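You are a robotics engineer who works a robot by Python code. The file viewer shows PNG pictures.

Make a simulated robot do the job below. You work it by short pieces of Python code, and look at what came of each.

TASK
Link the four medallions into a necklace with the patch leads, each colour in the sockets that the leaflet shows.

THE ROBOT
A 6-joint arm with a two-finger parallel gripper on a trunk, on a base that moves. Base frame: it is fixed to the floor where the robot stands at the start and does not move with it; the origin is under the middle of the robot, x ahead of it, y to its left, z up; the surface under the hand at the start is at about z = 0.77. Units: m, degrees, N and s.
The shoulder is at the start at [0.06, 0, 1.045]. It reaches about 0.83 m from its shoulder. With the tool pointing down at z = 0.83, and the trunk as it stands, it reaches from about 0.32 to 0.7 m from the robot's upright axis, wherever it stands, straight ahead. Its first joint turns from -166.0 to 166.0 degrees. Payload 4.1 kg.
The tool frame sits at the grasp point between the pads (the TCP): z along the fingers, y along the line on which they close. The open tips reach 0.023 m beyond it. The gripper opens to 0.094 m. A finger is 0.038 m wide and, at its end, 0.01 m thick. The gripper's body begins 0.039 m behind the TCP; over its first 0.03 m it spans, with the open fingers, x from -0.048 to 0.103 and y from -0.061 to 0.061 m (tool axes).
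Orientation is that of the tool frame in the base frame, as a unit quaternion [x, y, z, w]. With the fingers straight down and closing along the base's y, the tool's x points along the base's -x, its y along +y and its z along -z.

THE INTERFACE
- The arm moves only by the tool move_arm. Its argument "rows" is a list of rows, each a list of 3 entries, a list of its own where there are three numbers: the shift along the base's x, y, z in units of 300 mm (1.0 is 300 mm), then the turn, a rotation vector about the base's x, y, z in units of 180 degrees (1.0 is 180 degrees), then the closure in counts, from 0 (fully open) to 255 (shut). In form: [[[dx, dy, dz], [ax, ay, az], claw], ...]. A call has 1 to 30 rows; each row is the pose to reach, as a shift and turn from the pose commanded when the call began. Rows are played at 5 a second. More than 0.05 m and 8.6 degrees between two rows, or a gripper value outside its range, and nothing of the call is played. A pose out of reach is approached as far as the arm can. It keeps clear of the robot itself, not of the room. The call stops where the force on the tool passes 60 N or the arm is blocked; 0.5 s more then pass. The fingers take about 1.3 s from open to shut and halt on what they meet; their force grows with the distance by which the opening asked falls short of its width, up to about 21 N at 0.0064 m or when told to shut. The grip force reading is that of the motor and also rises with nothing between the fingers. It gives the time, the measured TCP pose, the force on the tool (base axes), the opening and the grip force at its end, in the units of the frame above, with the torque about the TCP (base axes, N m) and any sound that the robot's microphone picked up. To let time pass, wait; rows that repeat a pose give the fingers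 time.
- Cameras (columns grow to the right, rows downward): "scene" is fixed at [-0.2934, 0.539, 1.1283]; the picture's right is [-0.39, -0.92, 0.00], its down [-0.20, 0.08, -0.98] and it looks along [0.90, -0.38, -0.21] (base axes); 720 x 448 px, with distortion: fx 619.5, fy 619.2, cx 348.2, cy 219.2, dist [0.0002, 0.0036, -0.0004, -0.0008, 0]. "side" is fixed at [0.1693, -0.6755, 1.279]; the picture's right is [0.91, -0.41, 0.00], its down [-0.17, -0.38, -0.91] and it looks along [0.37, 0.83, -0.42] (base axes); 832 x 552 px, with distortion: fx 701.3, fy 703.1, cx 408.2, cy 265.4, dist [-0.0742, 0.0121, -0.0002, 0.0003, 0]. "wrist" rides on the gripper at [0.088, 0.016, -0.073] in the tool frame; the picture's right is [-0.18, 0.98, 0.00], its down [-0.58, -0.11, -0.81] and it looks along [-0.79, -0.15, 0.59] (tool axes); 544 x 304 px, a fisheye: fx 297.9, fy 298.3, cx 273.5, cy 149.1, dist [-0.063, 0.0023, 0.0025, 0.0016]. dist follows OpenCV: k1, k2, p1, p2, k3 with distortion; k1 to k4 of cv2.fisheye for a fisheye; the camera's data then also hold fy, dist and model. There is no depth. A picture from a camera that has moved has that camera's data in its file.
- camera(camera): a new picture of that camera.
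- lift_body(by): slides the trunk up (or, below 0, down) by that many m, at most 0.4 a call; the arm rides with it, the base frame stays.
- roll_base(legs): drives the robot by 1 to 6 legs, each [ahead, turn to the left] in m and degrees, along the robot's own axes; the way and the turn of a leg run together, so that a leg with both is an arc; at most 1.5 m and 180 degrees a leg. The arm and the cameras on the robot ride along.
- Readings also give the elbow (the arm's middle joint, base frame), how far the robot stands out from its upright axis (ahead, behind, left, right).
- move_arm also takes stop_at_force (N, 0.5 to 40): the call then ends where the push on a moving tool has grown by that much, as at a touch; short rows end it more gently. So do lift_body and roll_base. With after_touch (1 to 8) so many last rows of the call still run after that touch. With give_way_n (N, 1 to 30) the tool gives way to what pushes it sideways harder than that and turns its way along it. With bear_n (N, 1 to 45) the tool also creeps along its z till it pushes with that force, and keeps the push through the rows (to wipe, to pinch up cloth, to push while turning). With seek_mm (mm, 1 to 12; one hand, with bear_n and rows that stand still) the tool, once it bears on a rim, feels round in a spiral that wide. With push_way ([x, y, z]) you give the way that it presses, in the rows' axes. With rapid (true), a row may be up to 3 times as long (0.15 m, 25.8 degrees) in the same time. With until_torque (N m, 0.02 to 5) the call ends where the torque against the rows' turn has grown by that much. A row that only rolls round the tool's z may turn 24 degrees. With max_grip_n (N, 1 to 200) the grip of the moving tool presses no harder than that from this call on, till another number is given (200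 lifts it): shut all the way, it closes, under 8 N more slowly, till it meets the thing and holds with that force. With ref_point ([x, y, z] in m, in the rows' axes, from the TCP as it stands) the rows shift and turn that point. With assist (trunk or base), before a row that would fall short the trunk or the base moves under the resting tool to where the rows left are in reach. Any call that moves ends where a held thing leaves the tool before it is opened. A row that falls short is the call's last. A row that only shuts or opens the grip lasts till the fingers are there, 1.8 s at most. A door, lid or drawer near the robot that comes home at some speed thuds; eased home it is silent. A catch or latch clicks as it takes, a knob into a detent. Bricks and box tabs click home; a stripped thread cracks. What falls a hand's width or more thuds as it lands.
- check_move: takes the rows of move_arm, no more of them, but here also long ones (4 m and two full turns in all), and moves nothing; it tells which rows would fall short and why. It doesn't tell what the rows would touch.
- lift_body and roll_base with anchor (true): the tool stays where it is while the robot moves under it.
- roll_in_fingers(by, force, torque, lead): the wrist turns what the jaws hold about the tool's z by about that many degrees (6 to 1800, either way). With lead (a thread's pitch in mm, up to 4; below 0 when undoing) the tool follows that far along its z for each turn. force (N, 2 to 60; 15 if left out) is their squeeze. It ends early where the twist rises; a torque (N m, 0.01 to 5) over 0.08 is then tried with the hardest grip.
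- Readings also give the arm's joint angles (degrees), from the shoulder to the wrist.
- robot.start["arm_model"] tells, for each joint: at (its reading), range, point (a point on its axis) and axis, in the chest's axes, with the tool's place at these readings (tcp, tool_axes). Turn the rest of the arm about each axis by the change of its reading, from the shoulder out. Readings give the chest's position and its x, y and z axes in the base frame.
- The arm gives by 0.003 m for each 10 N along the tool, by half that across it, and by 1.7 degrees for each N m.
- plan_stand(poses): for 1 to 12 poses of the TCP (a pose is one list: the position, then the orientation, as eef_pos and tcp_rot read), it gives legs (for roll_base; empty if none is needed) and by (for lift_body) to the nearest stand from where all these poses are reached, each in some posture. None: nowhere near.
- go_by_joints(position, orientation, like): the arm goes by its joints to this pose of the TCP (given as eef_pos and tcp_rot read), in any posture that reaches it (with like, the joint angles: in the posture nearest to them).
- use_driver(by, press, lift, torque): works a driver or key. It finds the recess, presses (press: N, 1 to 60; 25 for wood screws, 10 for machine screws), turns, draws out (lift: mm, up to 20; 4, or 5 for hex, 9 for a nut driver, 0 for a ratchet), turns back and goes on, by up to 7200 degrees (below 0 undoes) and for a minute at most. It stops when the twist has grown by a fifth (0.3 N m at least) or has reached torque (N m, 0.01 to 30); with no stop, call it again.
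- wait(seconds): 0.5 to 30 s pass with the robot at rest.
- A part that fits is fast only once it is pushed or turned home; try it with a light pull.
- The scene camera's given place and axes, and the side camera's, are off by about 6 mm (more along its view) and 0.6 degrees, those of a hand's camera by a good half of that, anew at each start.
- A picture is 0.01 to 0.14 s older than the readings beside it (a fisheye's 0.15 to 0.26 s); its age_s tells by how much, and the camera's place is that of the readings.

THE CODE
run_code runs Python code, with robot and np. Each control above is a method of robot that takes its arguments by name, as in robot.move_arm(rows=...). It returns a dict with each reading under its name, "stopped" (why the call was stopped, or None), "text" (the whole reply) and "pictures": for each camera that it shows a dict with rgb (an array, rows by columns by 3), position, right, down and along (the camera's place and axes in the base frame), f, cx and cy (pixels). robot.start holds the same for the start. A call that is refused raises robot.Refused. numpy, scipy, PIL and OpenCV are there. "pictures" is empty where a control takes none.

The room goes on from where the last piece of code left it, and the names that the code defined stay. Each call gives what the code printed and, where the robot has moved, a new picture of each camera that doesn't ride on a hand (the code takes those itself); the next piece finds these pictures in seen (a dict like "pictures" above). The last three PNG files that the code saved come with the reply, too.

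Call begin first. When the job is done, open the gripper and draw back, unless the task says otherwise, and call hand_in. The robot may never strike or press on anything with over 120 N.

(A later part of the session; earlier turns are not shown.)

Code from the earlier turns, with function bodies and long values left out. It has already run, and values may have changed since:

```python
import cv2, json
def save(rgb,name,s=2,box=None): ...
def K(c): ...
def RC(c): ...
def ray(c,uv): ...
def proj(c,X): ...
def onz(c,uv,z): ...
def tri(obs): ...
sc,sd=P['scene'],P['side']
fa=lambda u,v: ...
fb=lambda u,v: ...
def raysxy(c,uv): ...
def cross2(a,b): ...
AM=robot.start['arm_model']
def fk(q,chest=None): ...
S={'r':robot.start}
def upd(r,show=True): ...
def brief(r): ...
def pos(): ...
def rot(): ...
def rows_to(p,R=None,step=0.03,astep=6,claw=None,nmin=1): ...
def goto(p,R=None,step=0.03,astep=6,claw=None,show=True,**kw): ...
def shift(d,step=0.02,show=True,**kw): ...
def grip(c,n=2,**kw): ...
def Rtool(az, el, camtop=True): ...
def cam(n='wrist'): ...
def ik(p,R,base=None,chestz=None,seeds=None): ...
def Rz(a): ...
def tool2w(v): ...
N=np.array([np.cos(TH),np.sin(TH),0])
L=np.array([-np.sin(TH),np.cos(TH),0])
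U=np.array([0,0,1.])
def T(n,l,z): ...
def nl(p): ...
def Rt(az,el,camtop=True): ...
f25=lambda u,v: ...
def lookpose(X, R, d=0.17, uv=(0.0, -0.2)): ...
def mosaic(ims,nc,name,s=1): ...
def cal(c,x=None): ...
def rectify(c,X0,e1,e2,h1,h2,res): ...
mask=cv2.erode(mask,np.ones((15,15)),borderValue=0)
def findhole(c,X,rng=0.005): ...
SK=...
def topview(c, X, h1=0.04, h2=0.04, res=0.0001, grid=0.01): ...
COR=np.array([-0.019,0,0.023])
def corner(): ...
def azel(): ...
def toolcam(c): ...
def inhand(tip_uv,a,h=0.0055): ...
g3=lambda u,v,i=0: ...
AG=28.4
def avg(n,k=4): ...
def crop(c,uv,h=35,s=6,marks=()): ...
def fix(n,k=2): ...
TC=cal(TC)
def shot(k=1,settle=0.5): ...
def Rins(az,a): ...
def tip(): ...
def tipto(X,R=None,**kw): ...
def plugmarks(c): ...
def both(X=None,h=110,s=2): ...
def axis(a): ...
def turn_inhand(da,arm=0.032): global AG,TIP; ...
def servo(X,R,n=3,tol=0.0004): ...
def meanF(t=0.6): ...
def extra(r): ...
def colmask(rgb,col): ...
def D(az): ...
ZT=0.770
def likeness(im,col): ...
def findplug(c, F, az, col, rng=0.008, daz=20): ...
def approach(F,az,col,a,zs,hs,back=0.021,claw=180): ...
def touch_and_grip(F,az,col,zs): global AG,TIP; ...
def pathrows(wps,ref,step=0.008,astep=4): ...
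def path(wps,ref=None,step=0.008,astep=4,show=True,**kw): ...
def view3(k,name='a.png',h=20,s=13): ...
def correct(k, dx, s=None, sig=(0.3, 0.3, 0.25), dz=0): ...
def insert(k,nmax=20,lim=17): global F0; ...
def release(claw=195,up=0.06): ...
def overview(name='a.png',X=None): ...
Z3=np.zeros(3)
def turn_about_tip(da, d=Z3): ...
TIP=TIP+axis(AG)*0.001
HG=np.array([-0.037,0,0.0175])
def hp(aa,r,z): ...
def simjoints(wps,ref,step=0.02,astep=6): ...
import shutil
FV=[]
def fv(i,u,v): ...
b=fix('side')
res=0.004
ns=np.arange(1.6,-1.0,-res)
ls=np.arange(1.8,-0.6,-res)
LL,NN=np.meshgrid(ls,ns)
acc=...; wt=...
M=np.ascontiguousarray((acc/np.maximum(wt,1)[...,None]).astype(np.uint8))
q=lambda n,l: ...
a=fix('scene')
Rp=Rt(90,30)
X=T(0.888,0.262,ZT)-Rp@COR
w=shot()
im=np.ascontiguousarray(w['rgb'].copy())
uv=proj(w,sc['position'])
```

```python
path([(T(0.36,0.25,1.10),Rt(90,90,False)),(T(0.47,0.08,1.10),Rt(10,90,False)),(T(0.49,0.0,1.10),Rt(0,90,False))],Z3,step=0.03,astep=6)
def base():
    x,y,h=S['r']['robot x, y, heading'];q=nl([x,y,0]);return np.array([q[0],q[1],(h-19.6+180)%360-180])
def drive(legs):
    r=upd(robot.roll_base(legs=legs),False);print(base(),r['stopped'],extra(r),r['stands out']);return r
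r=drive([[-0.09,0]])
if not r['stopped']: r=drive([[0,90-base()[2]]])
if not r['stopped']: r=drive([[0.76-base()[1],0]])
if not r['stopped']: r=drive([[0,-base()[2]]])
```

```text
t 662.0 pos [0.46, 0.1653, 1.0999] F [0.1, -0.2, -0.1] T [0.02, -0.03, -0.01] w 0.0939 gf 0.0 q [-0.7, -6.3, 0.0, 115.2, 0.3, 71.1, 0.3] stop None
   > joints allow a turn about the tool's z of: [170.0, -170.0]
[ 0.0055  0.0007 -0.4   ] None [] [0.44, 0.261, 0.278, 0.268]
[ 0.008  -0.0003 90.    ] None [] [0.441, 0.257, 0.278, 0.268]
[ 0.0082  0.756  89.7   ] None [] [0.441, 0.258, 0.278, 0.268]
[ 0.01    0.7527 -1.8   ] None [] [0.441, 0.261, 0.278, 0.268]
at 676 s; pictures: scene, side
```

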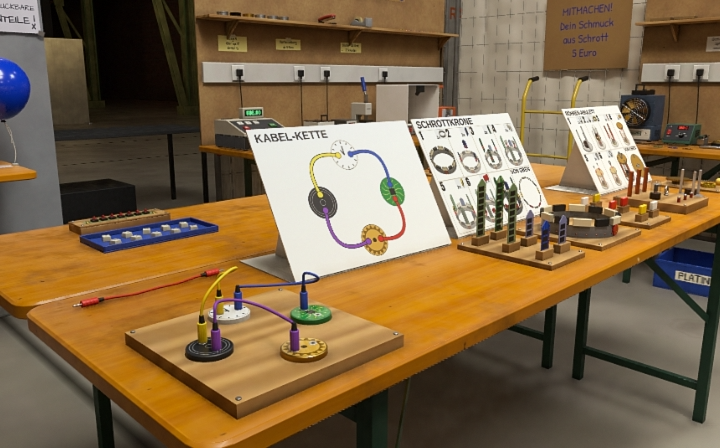

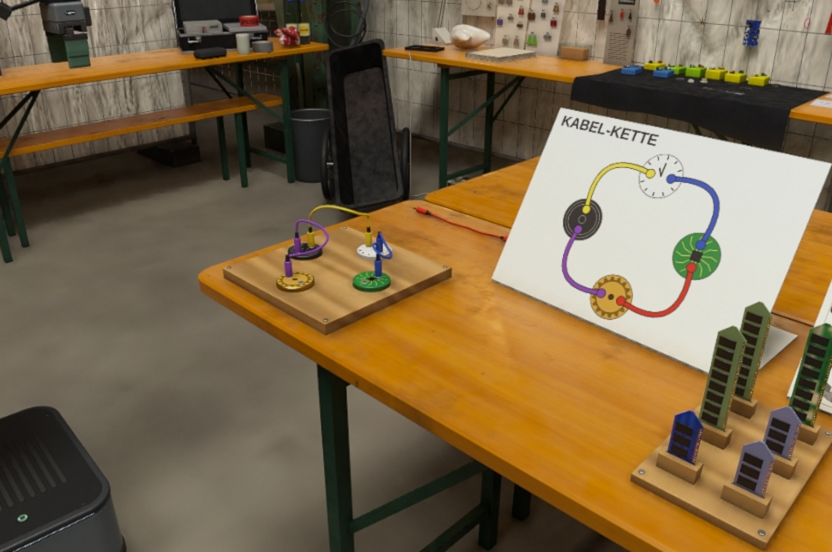

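```python
w=shot();save(w['rgb'],'a.png',1.5)
r=drive([[0,2.0],[0.40,0]])
w=shot();save(w['rgb'],'b.png',1.5)
```

```text
[0.4094 0.7563 0.1   ] None [] [0.441, 0.257, 0.278, 0.268]
at 680 s; pictures: scene, side, a.png, b.png
```

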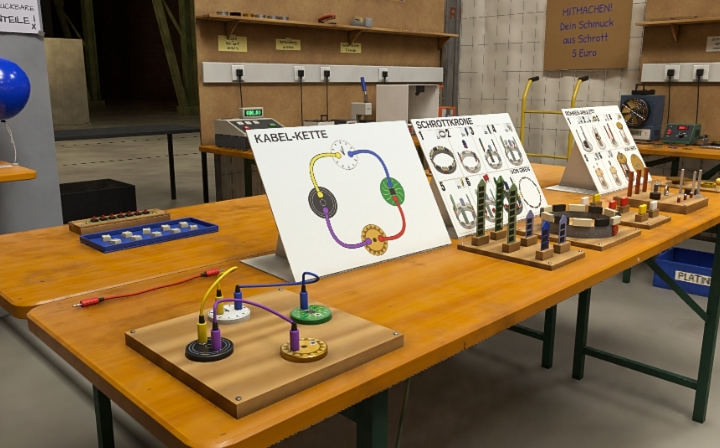

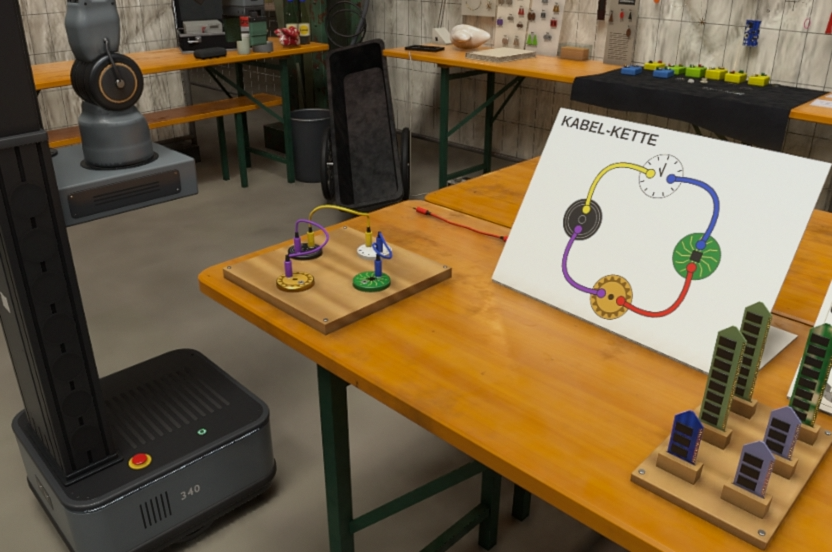

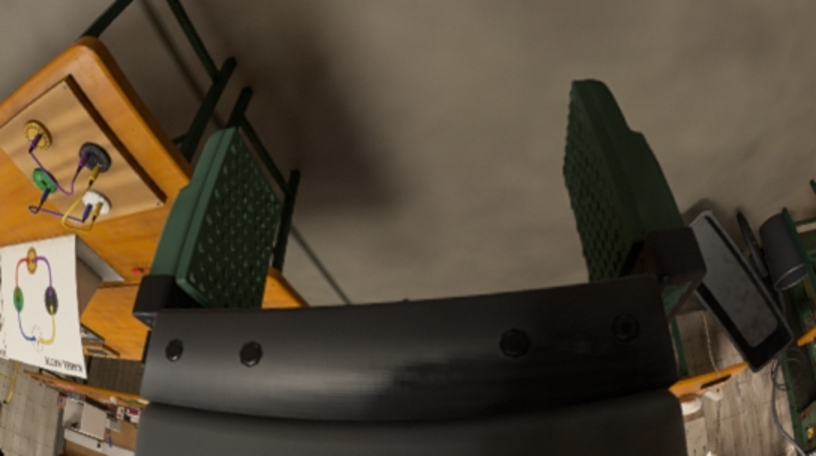

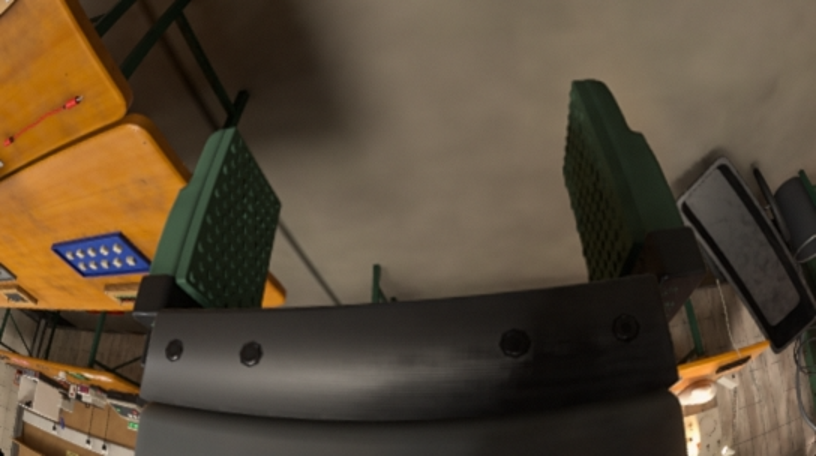

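```python
r=drive([[0.36,0],[0,-90]])
if not r['stopped']: r=drive([[base()[1]-0.68,0]])
F=T(0.8857,0.2828,ZT+0.0055);az=90
Rp=Rt(az,31)
print(nl(pos()),azel(),ik(F-D(az)*0.02-Rp@COR,Rp))
r=path([(T(0.87,0.25,0.97),Rt(-90,110,False)),(T(0.8857,0.262,0.86)-Rp@COR,Rp)],Z3,step=0.02,astep=5)
w=shot(2);F,az,im=findplug(w,F,az,'r',rng=0.015)
save(w['rgb'],'b.png',2);save(im,'a.png',1)
```

```text
[  0.7808   0.7556 -91.    ] None [] [0.441, 0.26, 0.278, 0.268]
[  0.7792   0.68   -91.1   ] None [] [0.441, 0.262, 0.278, 0.268]
[0.7743 0.2881 1.1   ] [34.8  89.89  0.09] [array([-13.3,  64.5,   0. ,  78.2,  10.4,  95.7,   7.4])]
t 691.0 pos [0.7507, 0.5353, 0.8874] F [0.0, -0.5, -0.9] T [0.0, 0.03, 0.0] w 0.0939 gf 0.0 q [-13.1, 53.3, 0.0, 82.6, 10.6, 102.1, 8.6] stop None
   > joints allow a turn about the tool's z of: [160.0, -180.0]
plug front [0.8922 0.291  0.7755] az 92.0 score 0.69
at 691 s; pictures: scene, side, b.png, a.png
```

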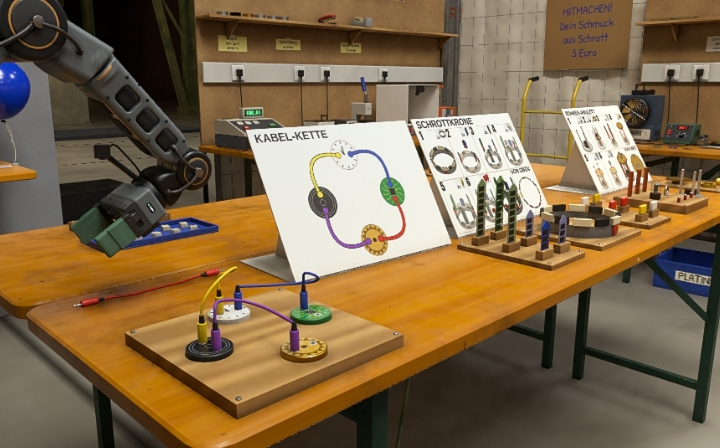

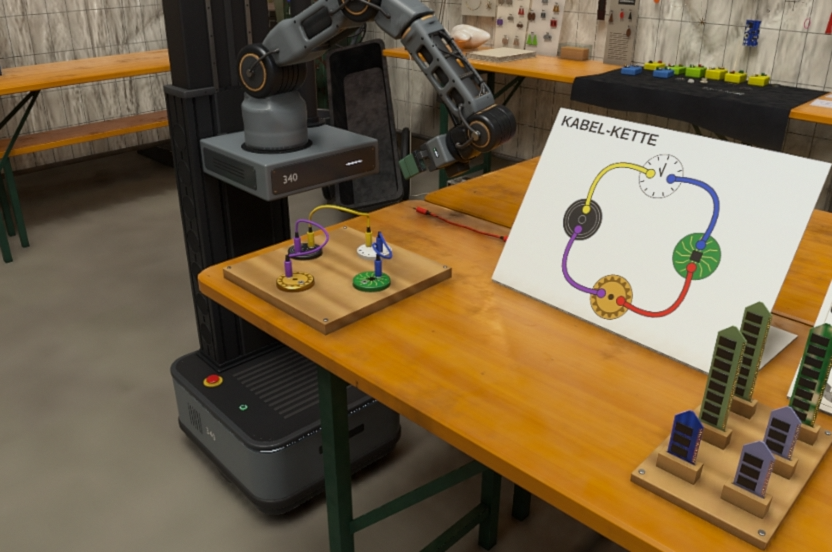

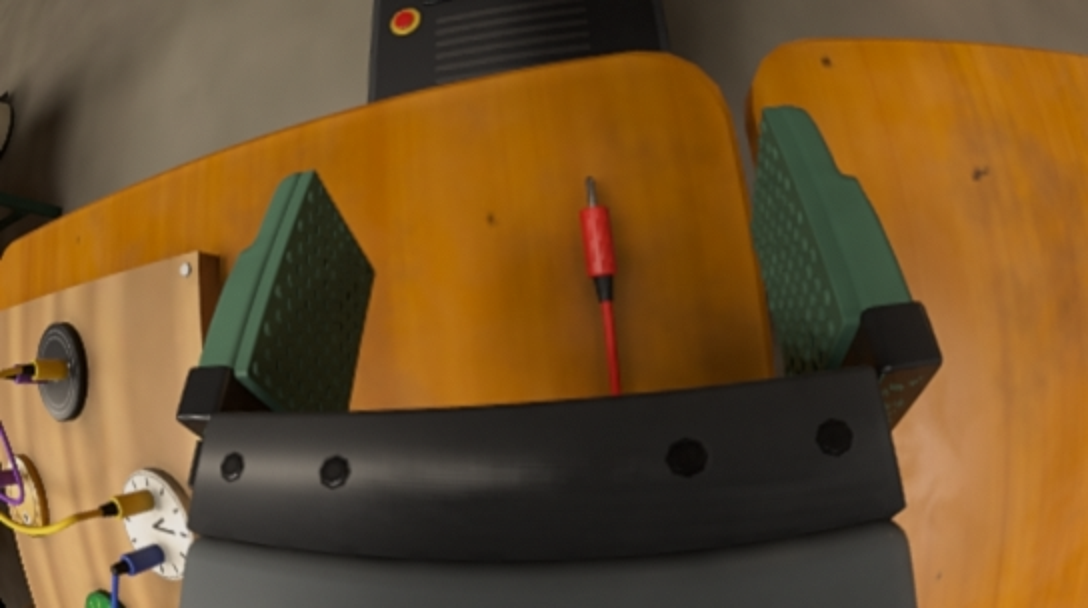

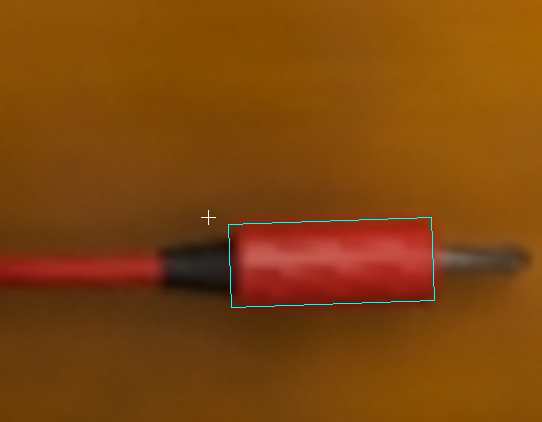

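```python
F,az=approach(F,az,'r',29,ZT,(0.05,0.022,0.010),back=0.0205,claw=180)
shutil.copy('a.png','b.png')
print(touch_and_grip(F,az,'r',ZT))
```

```text
plug front [0.8932 0.2922 0.7755] az 91.0 score 0.89
  corner behind front 20.9, lateral -0.6, height 51.4 [91.76 29.05 -0.02]
plug front [0.8932 0.2922 0.7755] az 92.0 score 0.83
  corner behind front 21.1, lateral -0.6, height 21.1 [91.31 28.98 -0.01]
plug front [0.8916 0.292  0.7755] az 92.0 score 0.72
  corner behind front 20.6, lateral 0.4, height 11.3 [91.86 29.01 -0.12]
touch corner h -0.3
plug front [0.8918 0.292  0.7755] az 92.0 score 0.66
  corner behind front 19.9, lateral 0.0 [91.9  28.84 -0.09]
t 702.4 pos [0.7538, 0.5461, 0.7973] F [-0.5, -0.9, 0.2] T [0.02, -0.01, -0.01] w 0.0108 gf 20.7 q [-14.6, 65.9, 0.0, 77.6, 10.2, 96.9, 7.0] stop None
   > mean force: [0.1, -0.08, 0.4]
   > joints allow a turn about the tool's z of: [160.0, -180.0]
TIP [0.0012 0.     0.0483] 28.84 width 0.0108
True
at 704 s; pictures: scene, side, b.png, a.png
```

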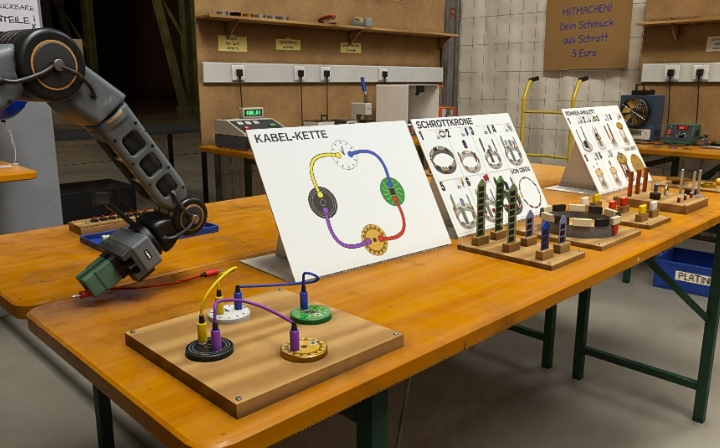

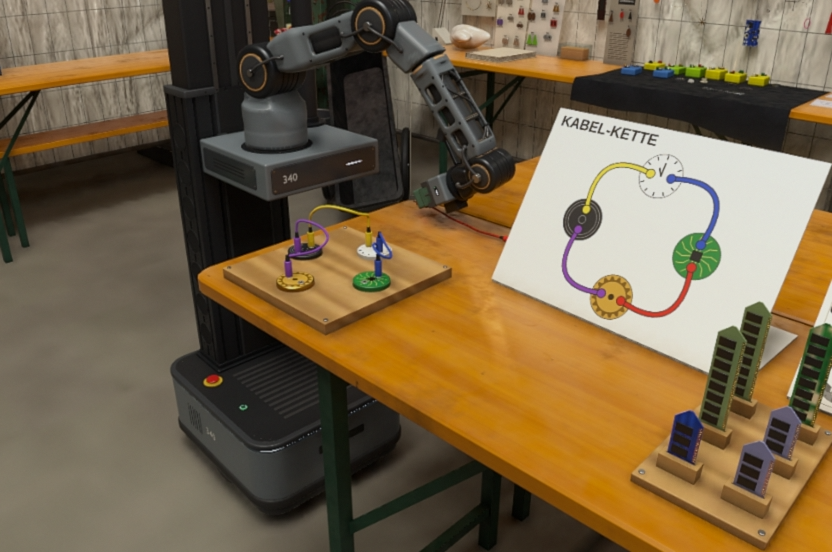

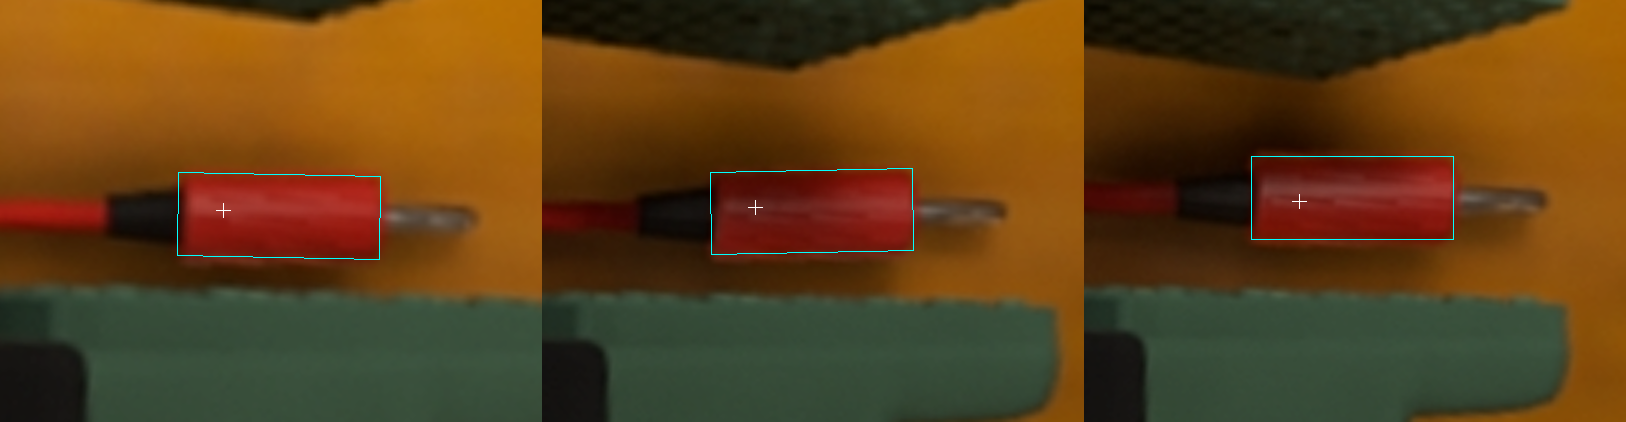

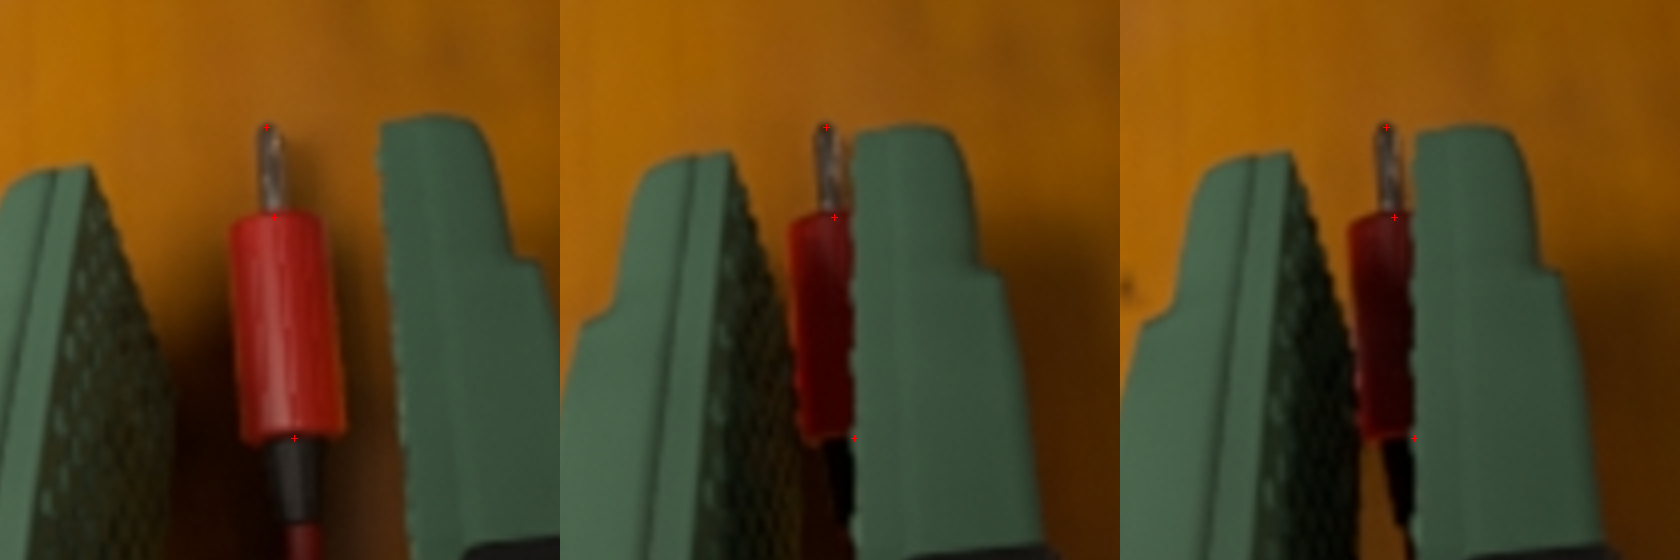

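```python
r=path([(T(0.885,0.29,0.88),Rt(92,38)),(T(0.87,0.25,0.98),Rt(92,60)),(T(0.80,0.27,1.08),Rt(92,85))],step=0.012,astep=3)
print(azel(),nl(pos()))
c0=shot()
overview('c.png',T(0.8,0.27,0.98))
r=drive([[-(0.76-base()[1]),0]])
if not r['stopped']: r=drive([[0,-base()[2]]])
if not r['stopped']: r=drive([[0.01-base()[0],0]])
c1=shot()
mosaic([crop(c,proj(TC,TIP-axis(AG)*0.02),70,4,[proj(TC,TIP-axis(AG)*d) for d in (0,0.012,0.039)]) for c in (c0,c1)],2,'a.png')
```

```text
t 710.6 pos [0.6637, 0.5165, 1.1267] F [0.4, -0.6, 0.1] T [0.01, 0.0, -0.02] w 0.0108 gf 21.2 q [-4.8, 0.3, 0.0, 103.7, 0.2, 81.2, 1.4] stop None
   > joints allow a turn about the tool's z of: [170.0, -170.0]
[92.   84.72  0.03] [0.7985 0.2639 1.1267]
[  0.7792   0.7585 -91.1   ] None [] [0.477, 0.26, 0.278, 0.268]
[ 0.7806  0.7646 -0.3   ] None [] [0.476, 0.255, 0.278, 0.268]
[ 0.0158  0.7632 -0.1   ] None [] [0.476, 0.26, 0.278, 0.268]
at 722 s; pictures: scene, side, c.png, a.png
```

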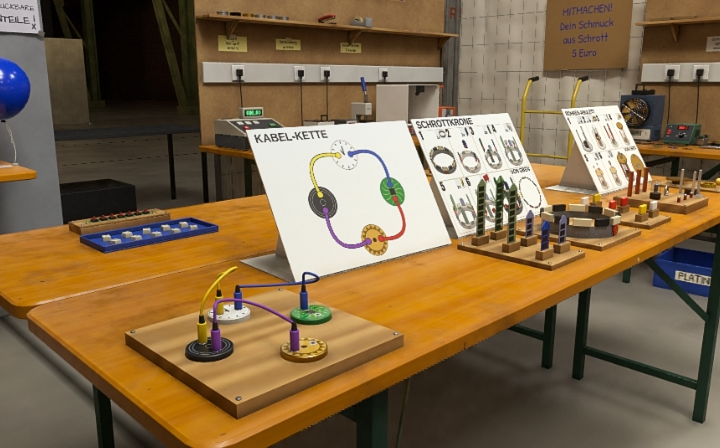

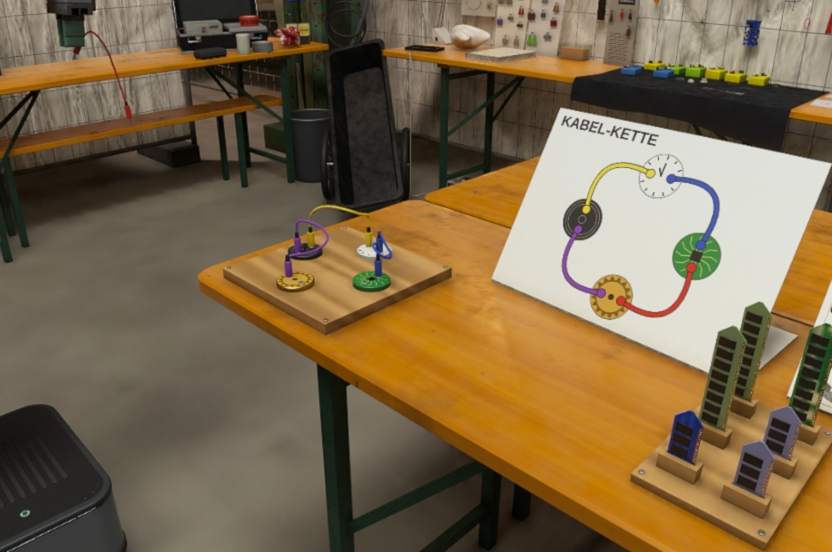

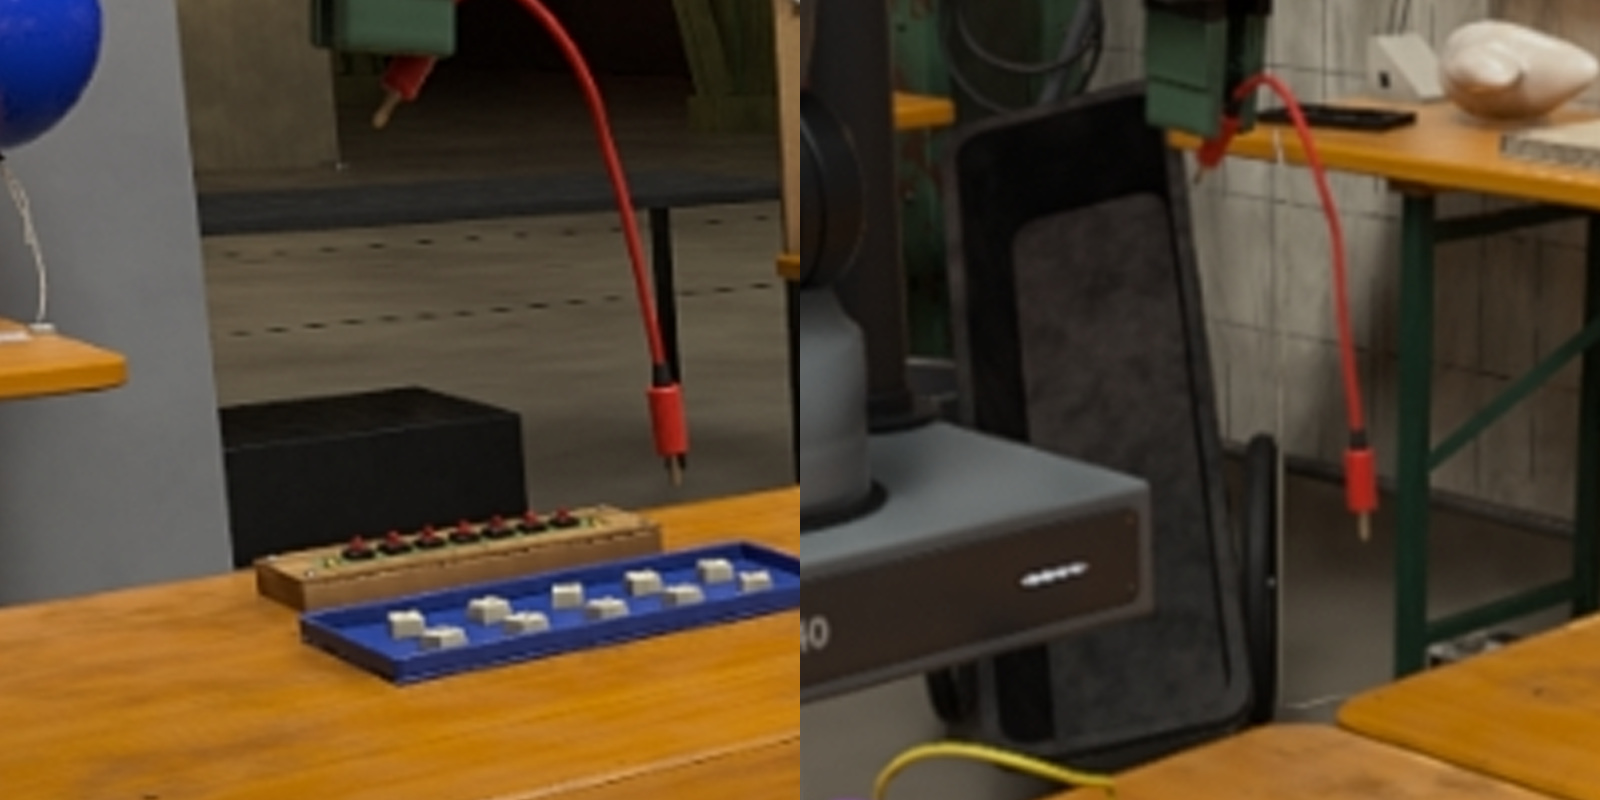

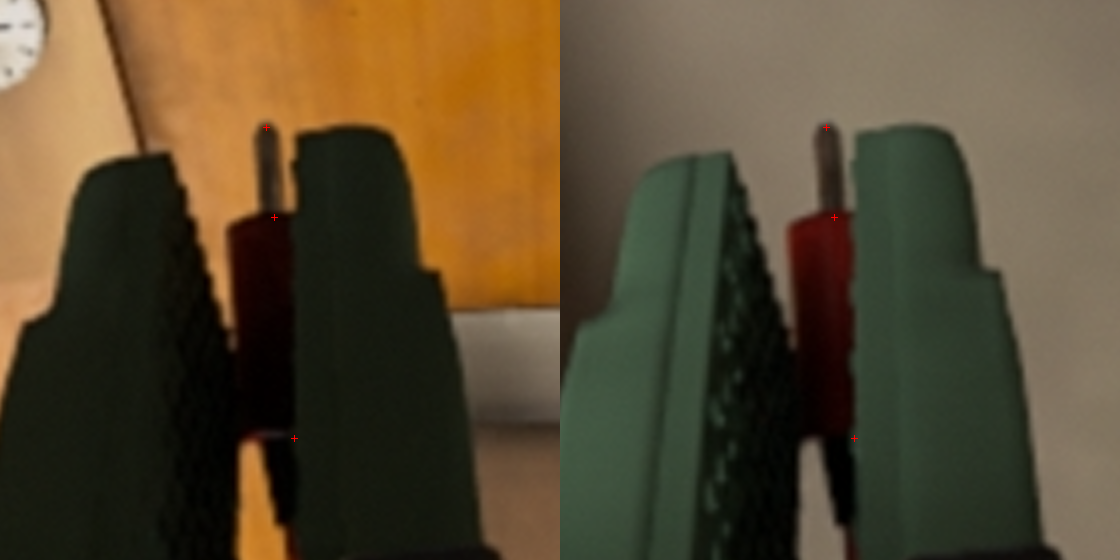

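```python
print(base())
r=drive([[0,90-base()[2]]]); print(base())
r=drive([[-(base()[1]+0.03),0]]); print(base())
```

```text
[ 0.0159  0.7632 -0.1   ]
[ 0.01    0.7656 91.3   ] None [] [0.476, 0.256, 0.278, 0.268]
[ 0.01    0.7656 91.3   ]
[ 0.0231 -0.0376 90.5   ] None [] [0.477, 0.262, 0.278, 0.268]
[ 0.0231 -0.0376 90.5   ]
at 731 s; pictures: scene, side
```

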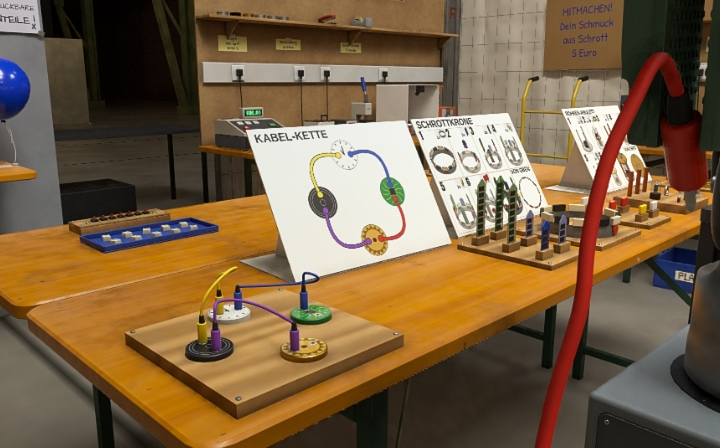

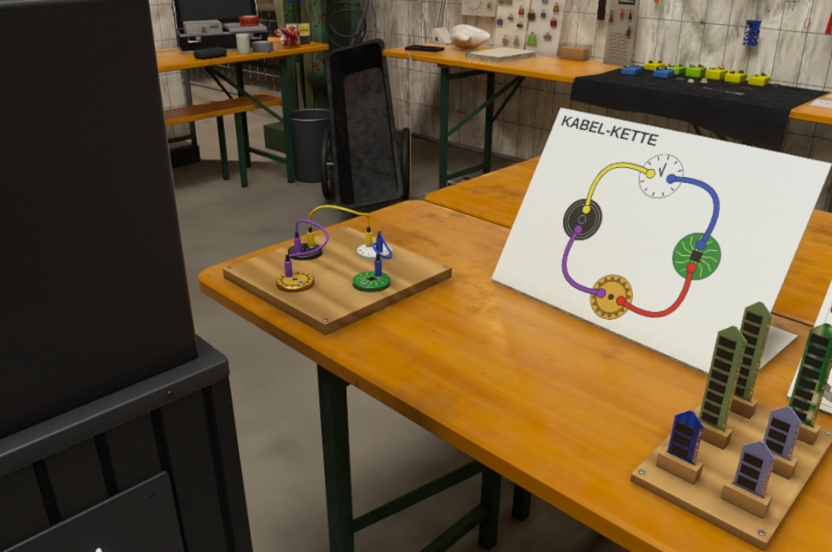

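```python
r=drive([[0,-base()[2]]]); print(base())
r=drive([[0.08-base()[0],0]]); print(base())
```

```text
[ 0.0215 -0.034  -1.5   ] None [] [0.476, 0.255, 0.278, 0.268]
[ 0.0215 -0.034  -1.5   ]
[ 0.0818 -0.0391 -1.6   ] None [] [0.475, 0.258, 0.278, 0.268]
[ 0.0818 -0.0391 -1.6   ]
at 739 s; pictures: scene, side
```

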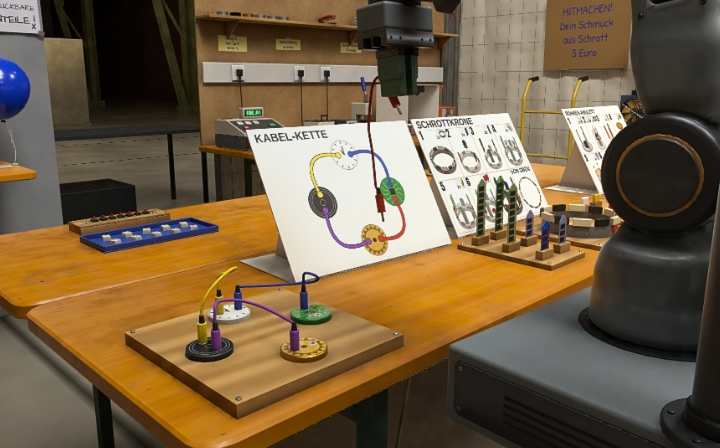

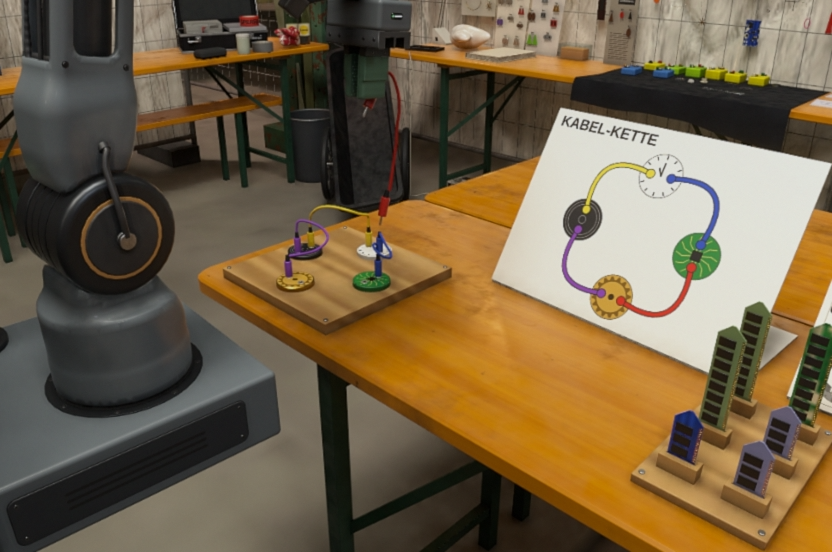

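```python
print(nl(pos()),azel(),nl(tip()),TIP,AG,HG,COR,S['r'].keys())
print(S['r']['text'])
```

```text
[ 0.4991 -0.0202  1.1262] [179.97  84.78   0.17] [ 0.4935 -0.0202  1.0782] [0.0012 0.     0.0483] 28.84 [-0.037   0.      0.0175] [-0.019  0.     0.023] dict_keys(['stopped', 'text', 'clock', 'eef_pos', 'tcp_rot', 'wrist_force', 'torque', 'width', 'gripper_force', 'joint angles', 'elbow', 'trunk travel left (down, up)', 'robot x, y, heading', 'stands out', 'chest position', 'chest axes', 'pictures'])
clock: 738.6
eef_pos: [0.477, 0.1484, 1.1262]
tcp_rot: [-0.186, 0.982, -0.007, -0.045]
wrist_force: [-0.8, -0.4, -0.2]
torque: [-0.03, -0.04, 0.0]
width: 0.0108
gripper_force: 21.3
joint angles: [-4.8, 0.4, 0.0, 103.7, 0.2, 81.1, 1.4]
elbow: [0.1848, 0.0241, 1.3521]
trunk travel left (down, up): [-0.469, 0.121]
robot x, y, heading: [0.0902, -0.0094, 18.0]
stands out: [0.475, 0.258, 0.278, 0.268]
chest position: [0.0892, -0.0096, 1.0383]
chest axes: [[0.9503, 0.3113, 0.0008], [-0.3113, 0.9503, -0.0001], [-0.0008, -0.0002, 1.0]]
at 739 s; pictures: none, as the robot has not moved
```

```python
turn_inhand(2.0);print(TIP,AG)
gf=np.array([SK['gN'][0],SK['gN'][1],0])
RI=Rins(-25,AG)
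wps=[(T(0.50,-0.04,1.05),Rins(-25,0)),(T(0.505,-0.06,0.93),RI),(T(0.505,-0.06,0.895),RI),(T(0.575,-0.01,0.865),RI),(SK['gN']+U*0.06,RI),(SK['gN']-U*0.012,RI)]
simjoints(wps,TIP,0.03,8)
print(AM['range'])
for az in (-130,-150,-170):
    R=Rt(az,32);print(az,ik(T(0.585,-0.07,0.776)-R@COR,R))
```

```text
[0.0022 0.     0.0478] 30.84
[ -3.7   0.2   0.  105.3   0.4  78.5   7. ]
[ -2.8  -0.2   0.  106.9   0.4  75.9  12.8]
[ -2.1  -0.6   0.  108.5   0.3  73.4  18.8]
[ -1.4  -0.9   0.  110.1  -0.   70.8  24.9]
[ -2.5  -3.4   0.  117.2  -3.1  60.7  27.4]
[ -3.6  -5.3   0.  124.1  -7.3  50.4  31.2]
[ -4.9  -6.3   0.  130.8 -13.6  39.9  37.7]
[ -6.2  -6.1   0.  137.1 -24.8  29.6  49.4]
[ -7.7  -4.3   0.  142.8 -47.9  21.   73.4]
[ -7.7  -1.3   0.  143.8 -56.4  18.6  82.5]
[ -7.7   1.8   0.  144.5 -67.3  16.7  93.9]
[ -9.8   6.1   0.  141.1 -69.5  17.5  98. ]
[-11.7  10.2   0.  137.6 -70.4  18.3 100.7]
[-13.3  14.1   0.  133.8 -70.4  19.  102.1]
[-14.8  17.9   0.  129.9 -69.6  19.8 102.5]
[-19.4  18.9   0.  129.2 -68.6  22.  105.7]
[-24.   20.2   0.  128.  -67.1  24.2 108.2]
[-28.3  21.7   0.  126.3 -65.1  26.4 110.1]
[-28.3  25.6   0.  126.3 -72.5  25.  118.4]
[-28.3  29.6   0.  125.9 -80.3  24.1 126.9]
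[-28.3  33.7   0.  125.2 -88.1  23.8 135.4]
[[-164.0, 164.0], [-84.0, 118.0], [0.0, 0.0], [2.0, 147.0], [-164.0, 164.0], [-115.0, 115.0], [-172.0, 172.0]]
-130 [array([-11.1,  67.6,   0. ,  70.5, -33.3,  92.2, -25.7]), array([-11.1,  67.6,   0. ,  70.4, 146.6, -92.2, 154.3])]
-150 [array([ -6.4,  73. ,   0. ,  58.8, -21.6, 102.7, -18.9]), array([  -6.4,   73. ,    0. ,   58.7,  158.4, -102.8,  161.1])]
-170 [array([ -1.3,  76.8,   0. ,  50.8,  -9.2, 109.8,  -8.6])]
at 739 s; pictures: none, as the robot has not moved
```

```python
drive([[-0.045,0]])
r=path([(T(0.50,-0.04,1.05),Rins(-25,0)),(T(0.505,-0.06,0.93),RI)],step=0.012,astep=4)
upd(robot.wait(seconds=1.5),False)
w=shot(2);print(nl(tip()),azel())
mosaic(both(T(0.55,-0.03,0.86),100,4),2,'a.png')
```

```text
[ 0.0349 -0.0392 -1.2   ] None [] [0.476, 0.257, 0.278, 0.268]
t 746.4 pos [0.4748, 0.1161, 0.9731] F [0.6, -0.1, 0.1] T [-0.03, 0.01, -0.02] w 0.0108 gf 21.3 q [-6.6, 3.4, 0.0, 134.1, -45.5, 21.2, 70.2] stop None
   > joints allow a turn about the tool's z of: [100.0, -240.0]
[ 0.5059 -0.0585  0.9301] [-25.04  59.15   0.01]
at 748 s; pictures: scene, side, a.png
```

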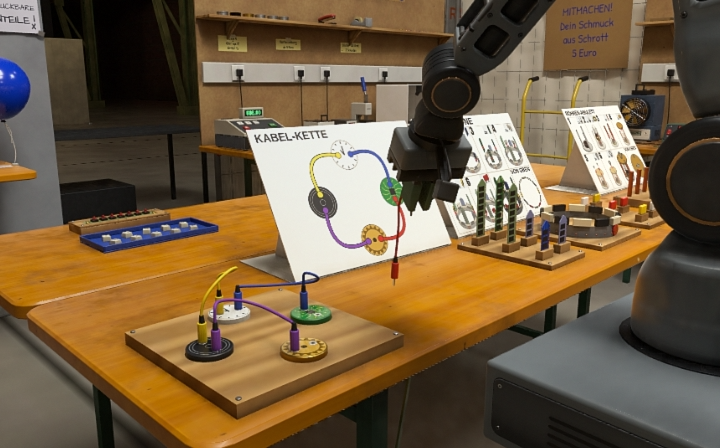

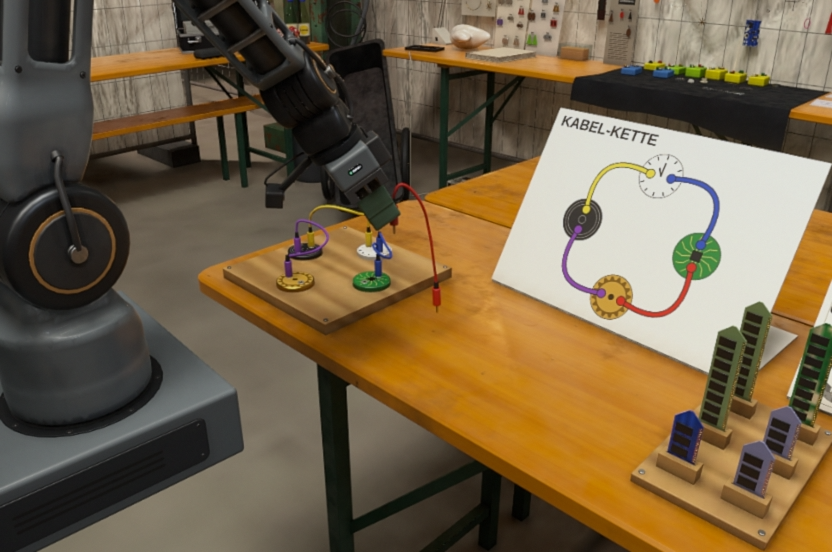

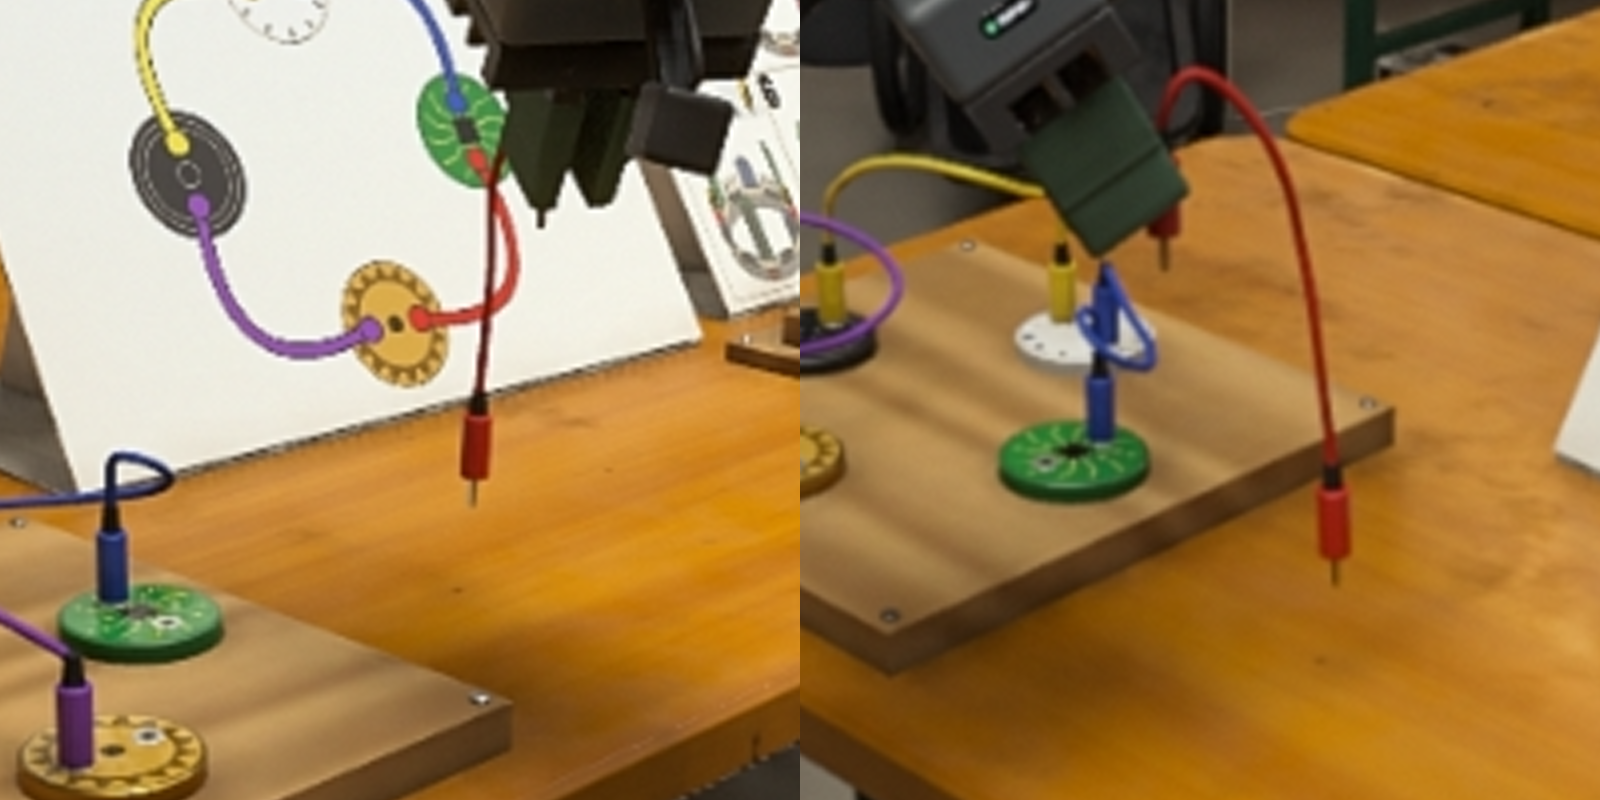

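```python
a,b=fix('scene',4),fix('side',4)
X=tip();ims=[]
for c in (a,b):
    ims.append(crop(c,proj(c,X+U*0.025),32,10,[proj(c,X+U*d) for d in (0,0.012,0.039,0.049)]))
mosaic(ims,2,'a.png')
```

```text
at 748 s; pictures: a.png
```

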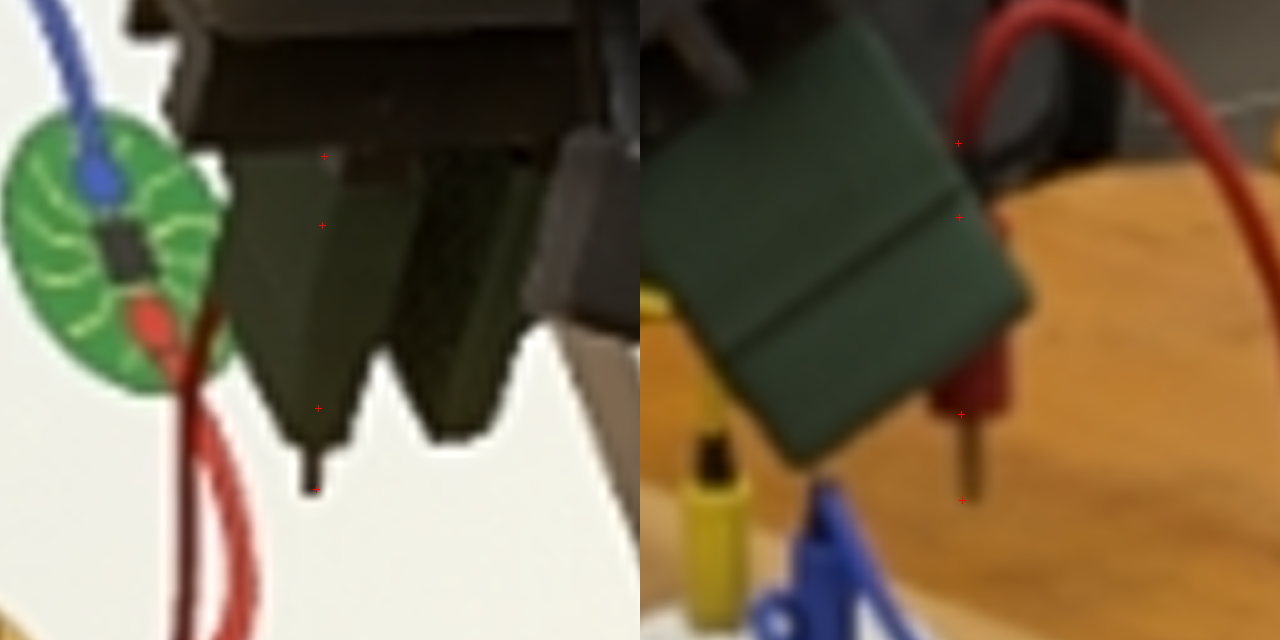

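```python
r=path([(T(0.505,-0.062,0.897),RI),(T(0.545,-0.035,0.878),RI),(T(0.585,-0.012,0.868),RI)],step=0.004,astep=4)
upd(robot.wait(seconds=1.0),False)
w=shot(2);print(nl(tip()),azel())
mosaic(both(T(0.58,-0.02,0.82),100,4),2,'a.png')
save(w['rgb'],'b.png',2)
```

```text
t 755.9 pos [0.5344, 0.186, 0.9104] F [-1.2, -0.7, 0.6] T [0.0, -0.01, 0.0] w 0.0108 gf 20.6 q [-12.3, 24.2, 0.0, 118.4, -57.4, 21.0, 87.6] stop None
   > joints allow a turn about the tool's z of: [80.0, -260.0]
[ 0.5863 -0.0128  0.8698] [-25.21  59.14  -0.03]
at 757 s; pictures: scene, side, a.png, b.png
```

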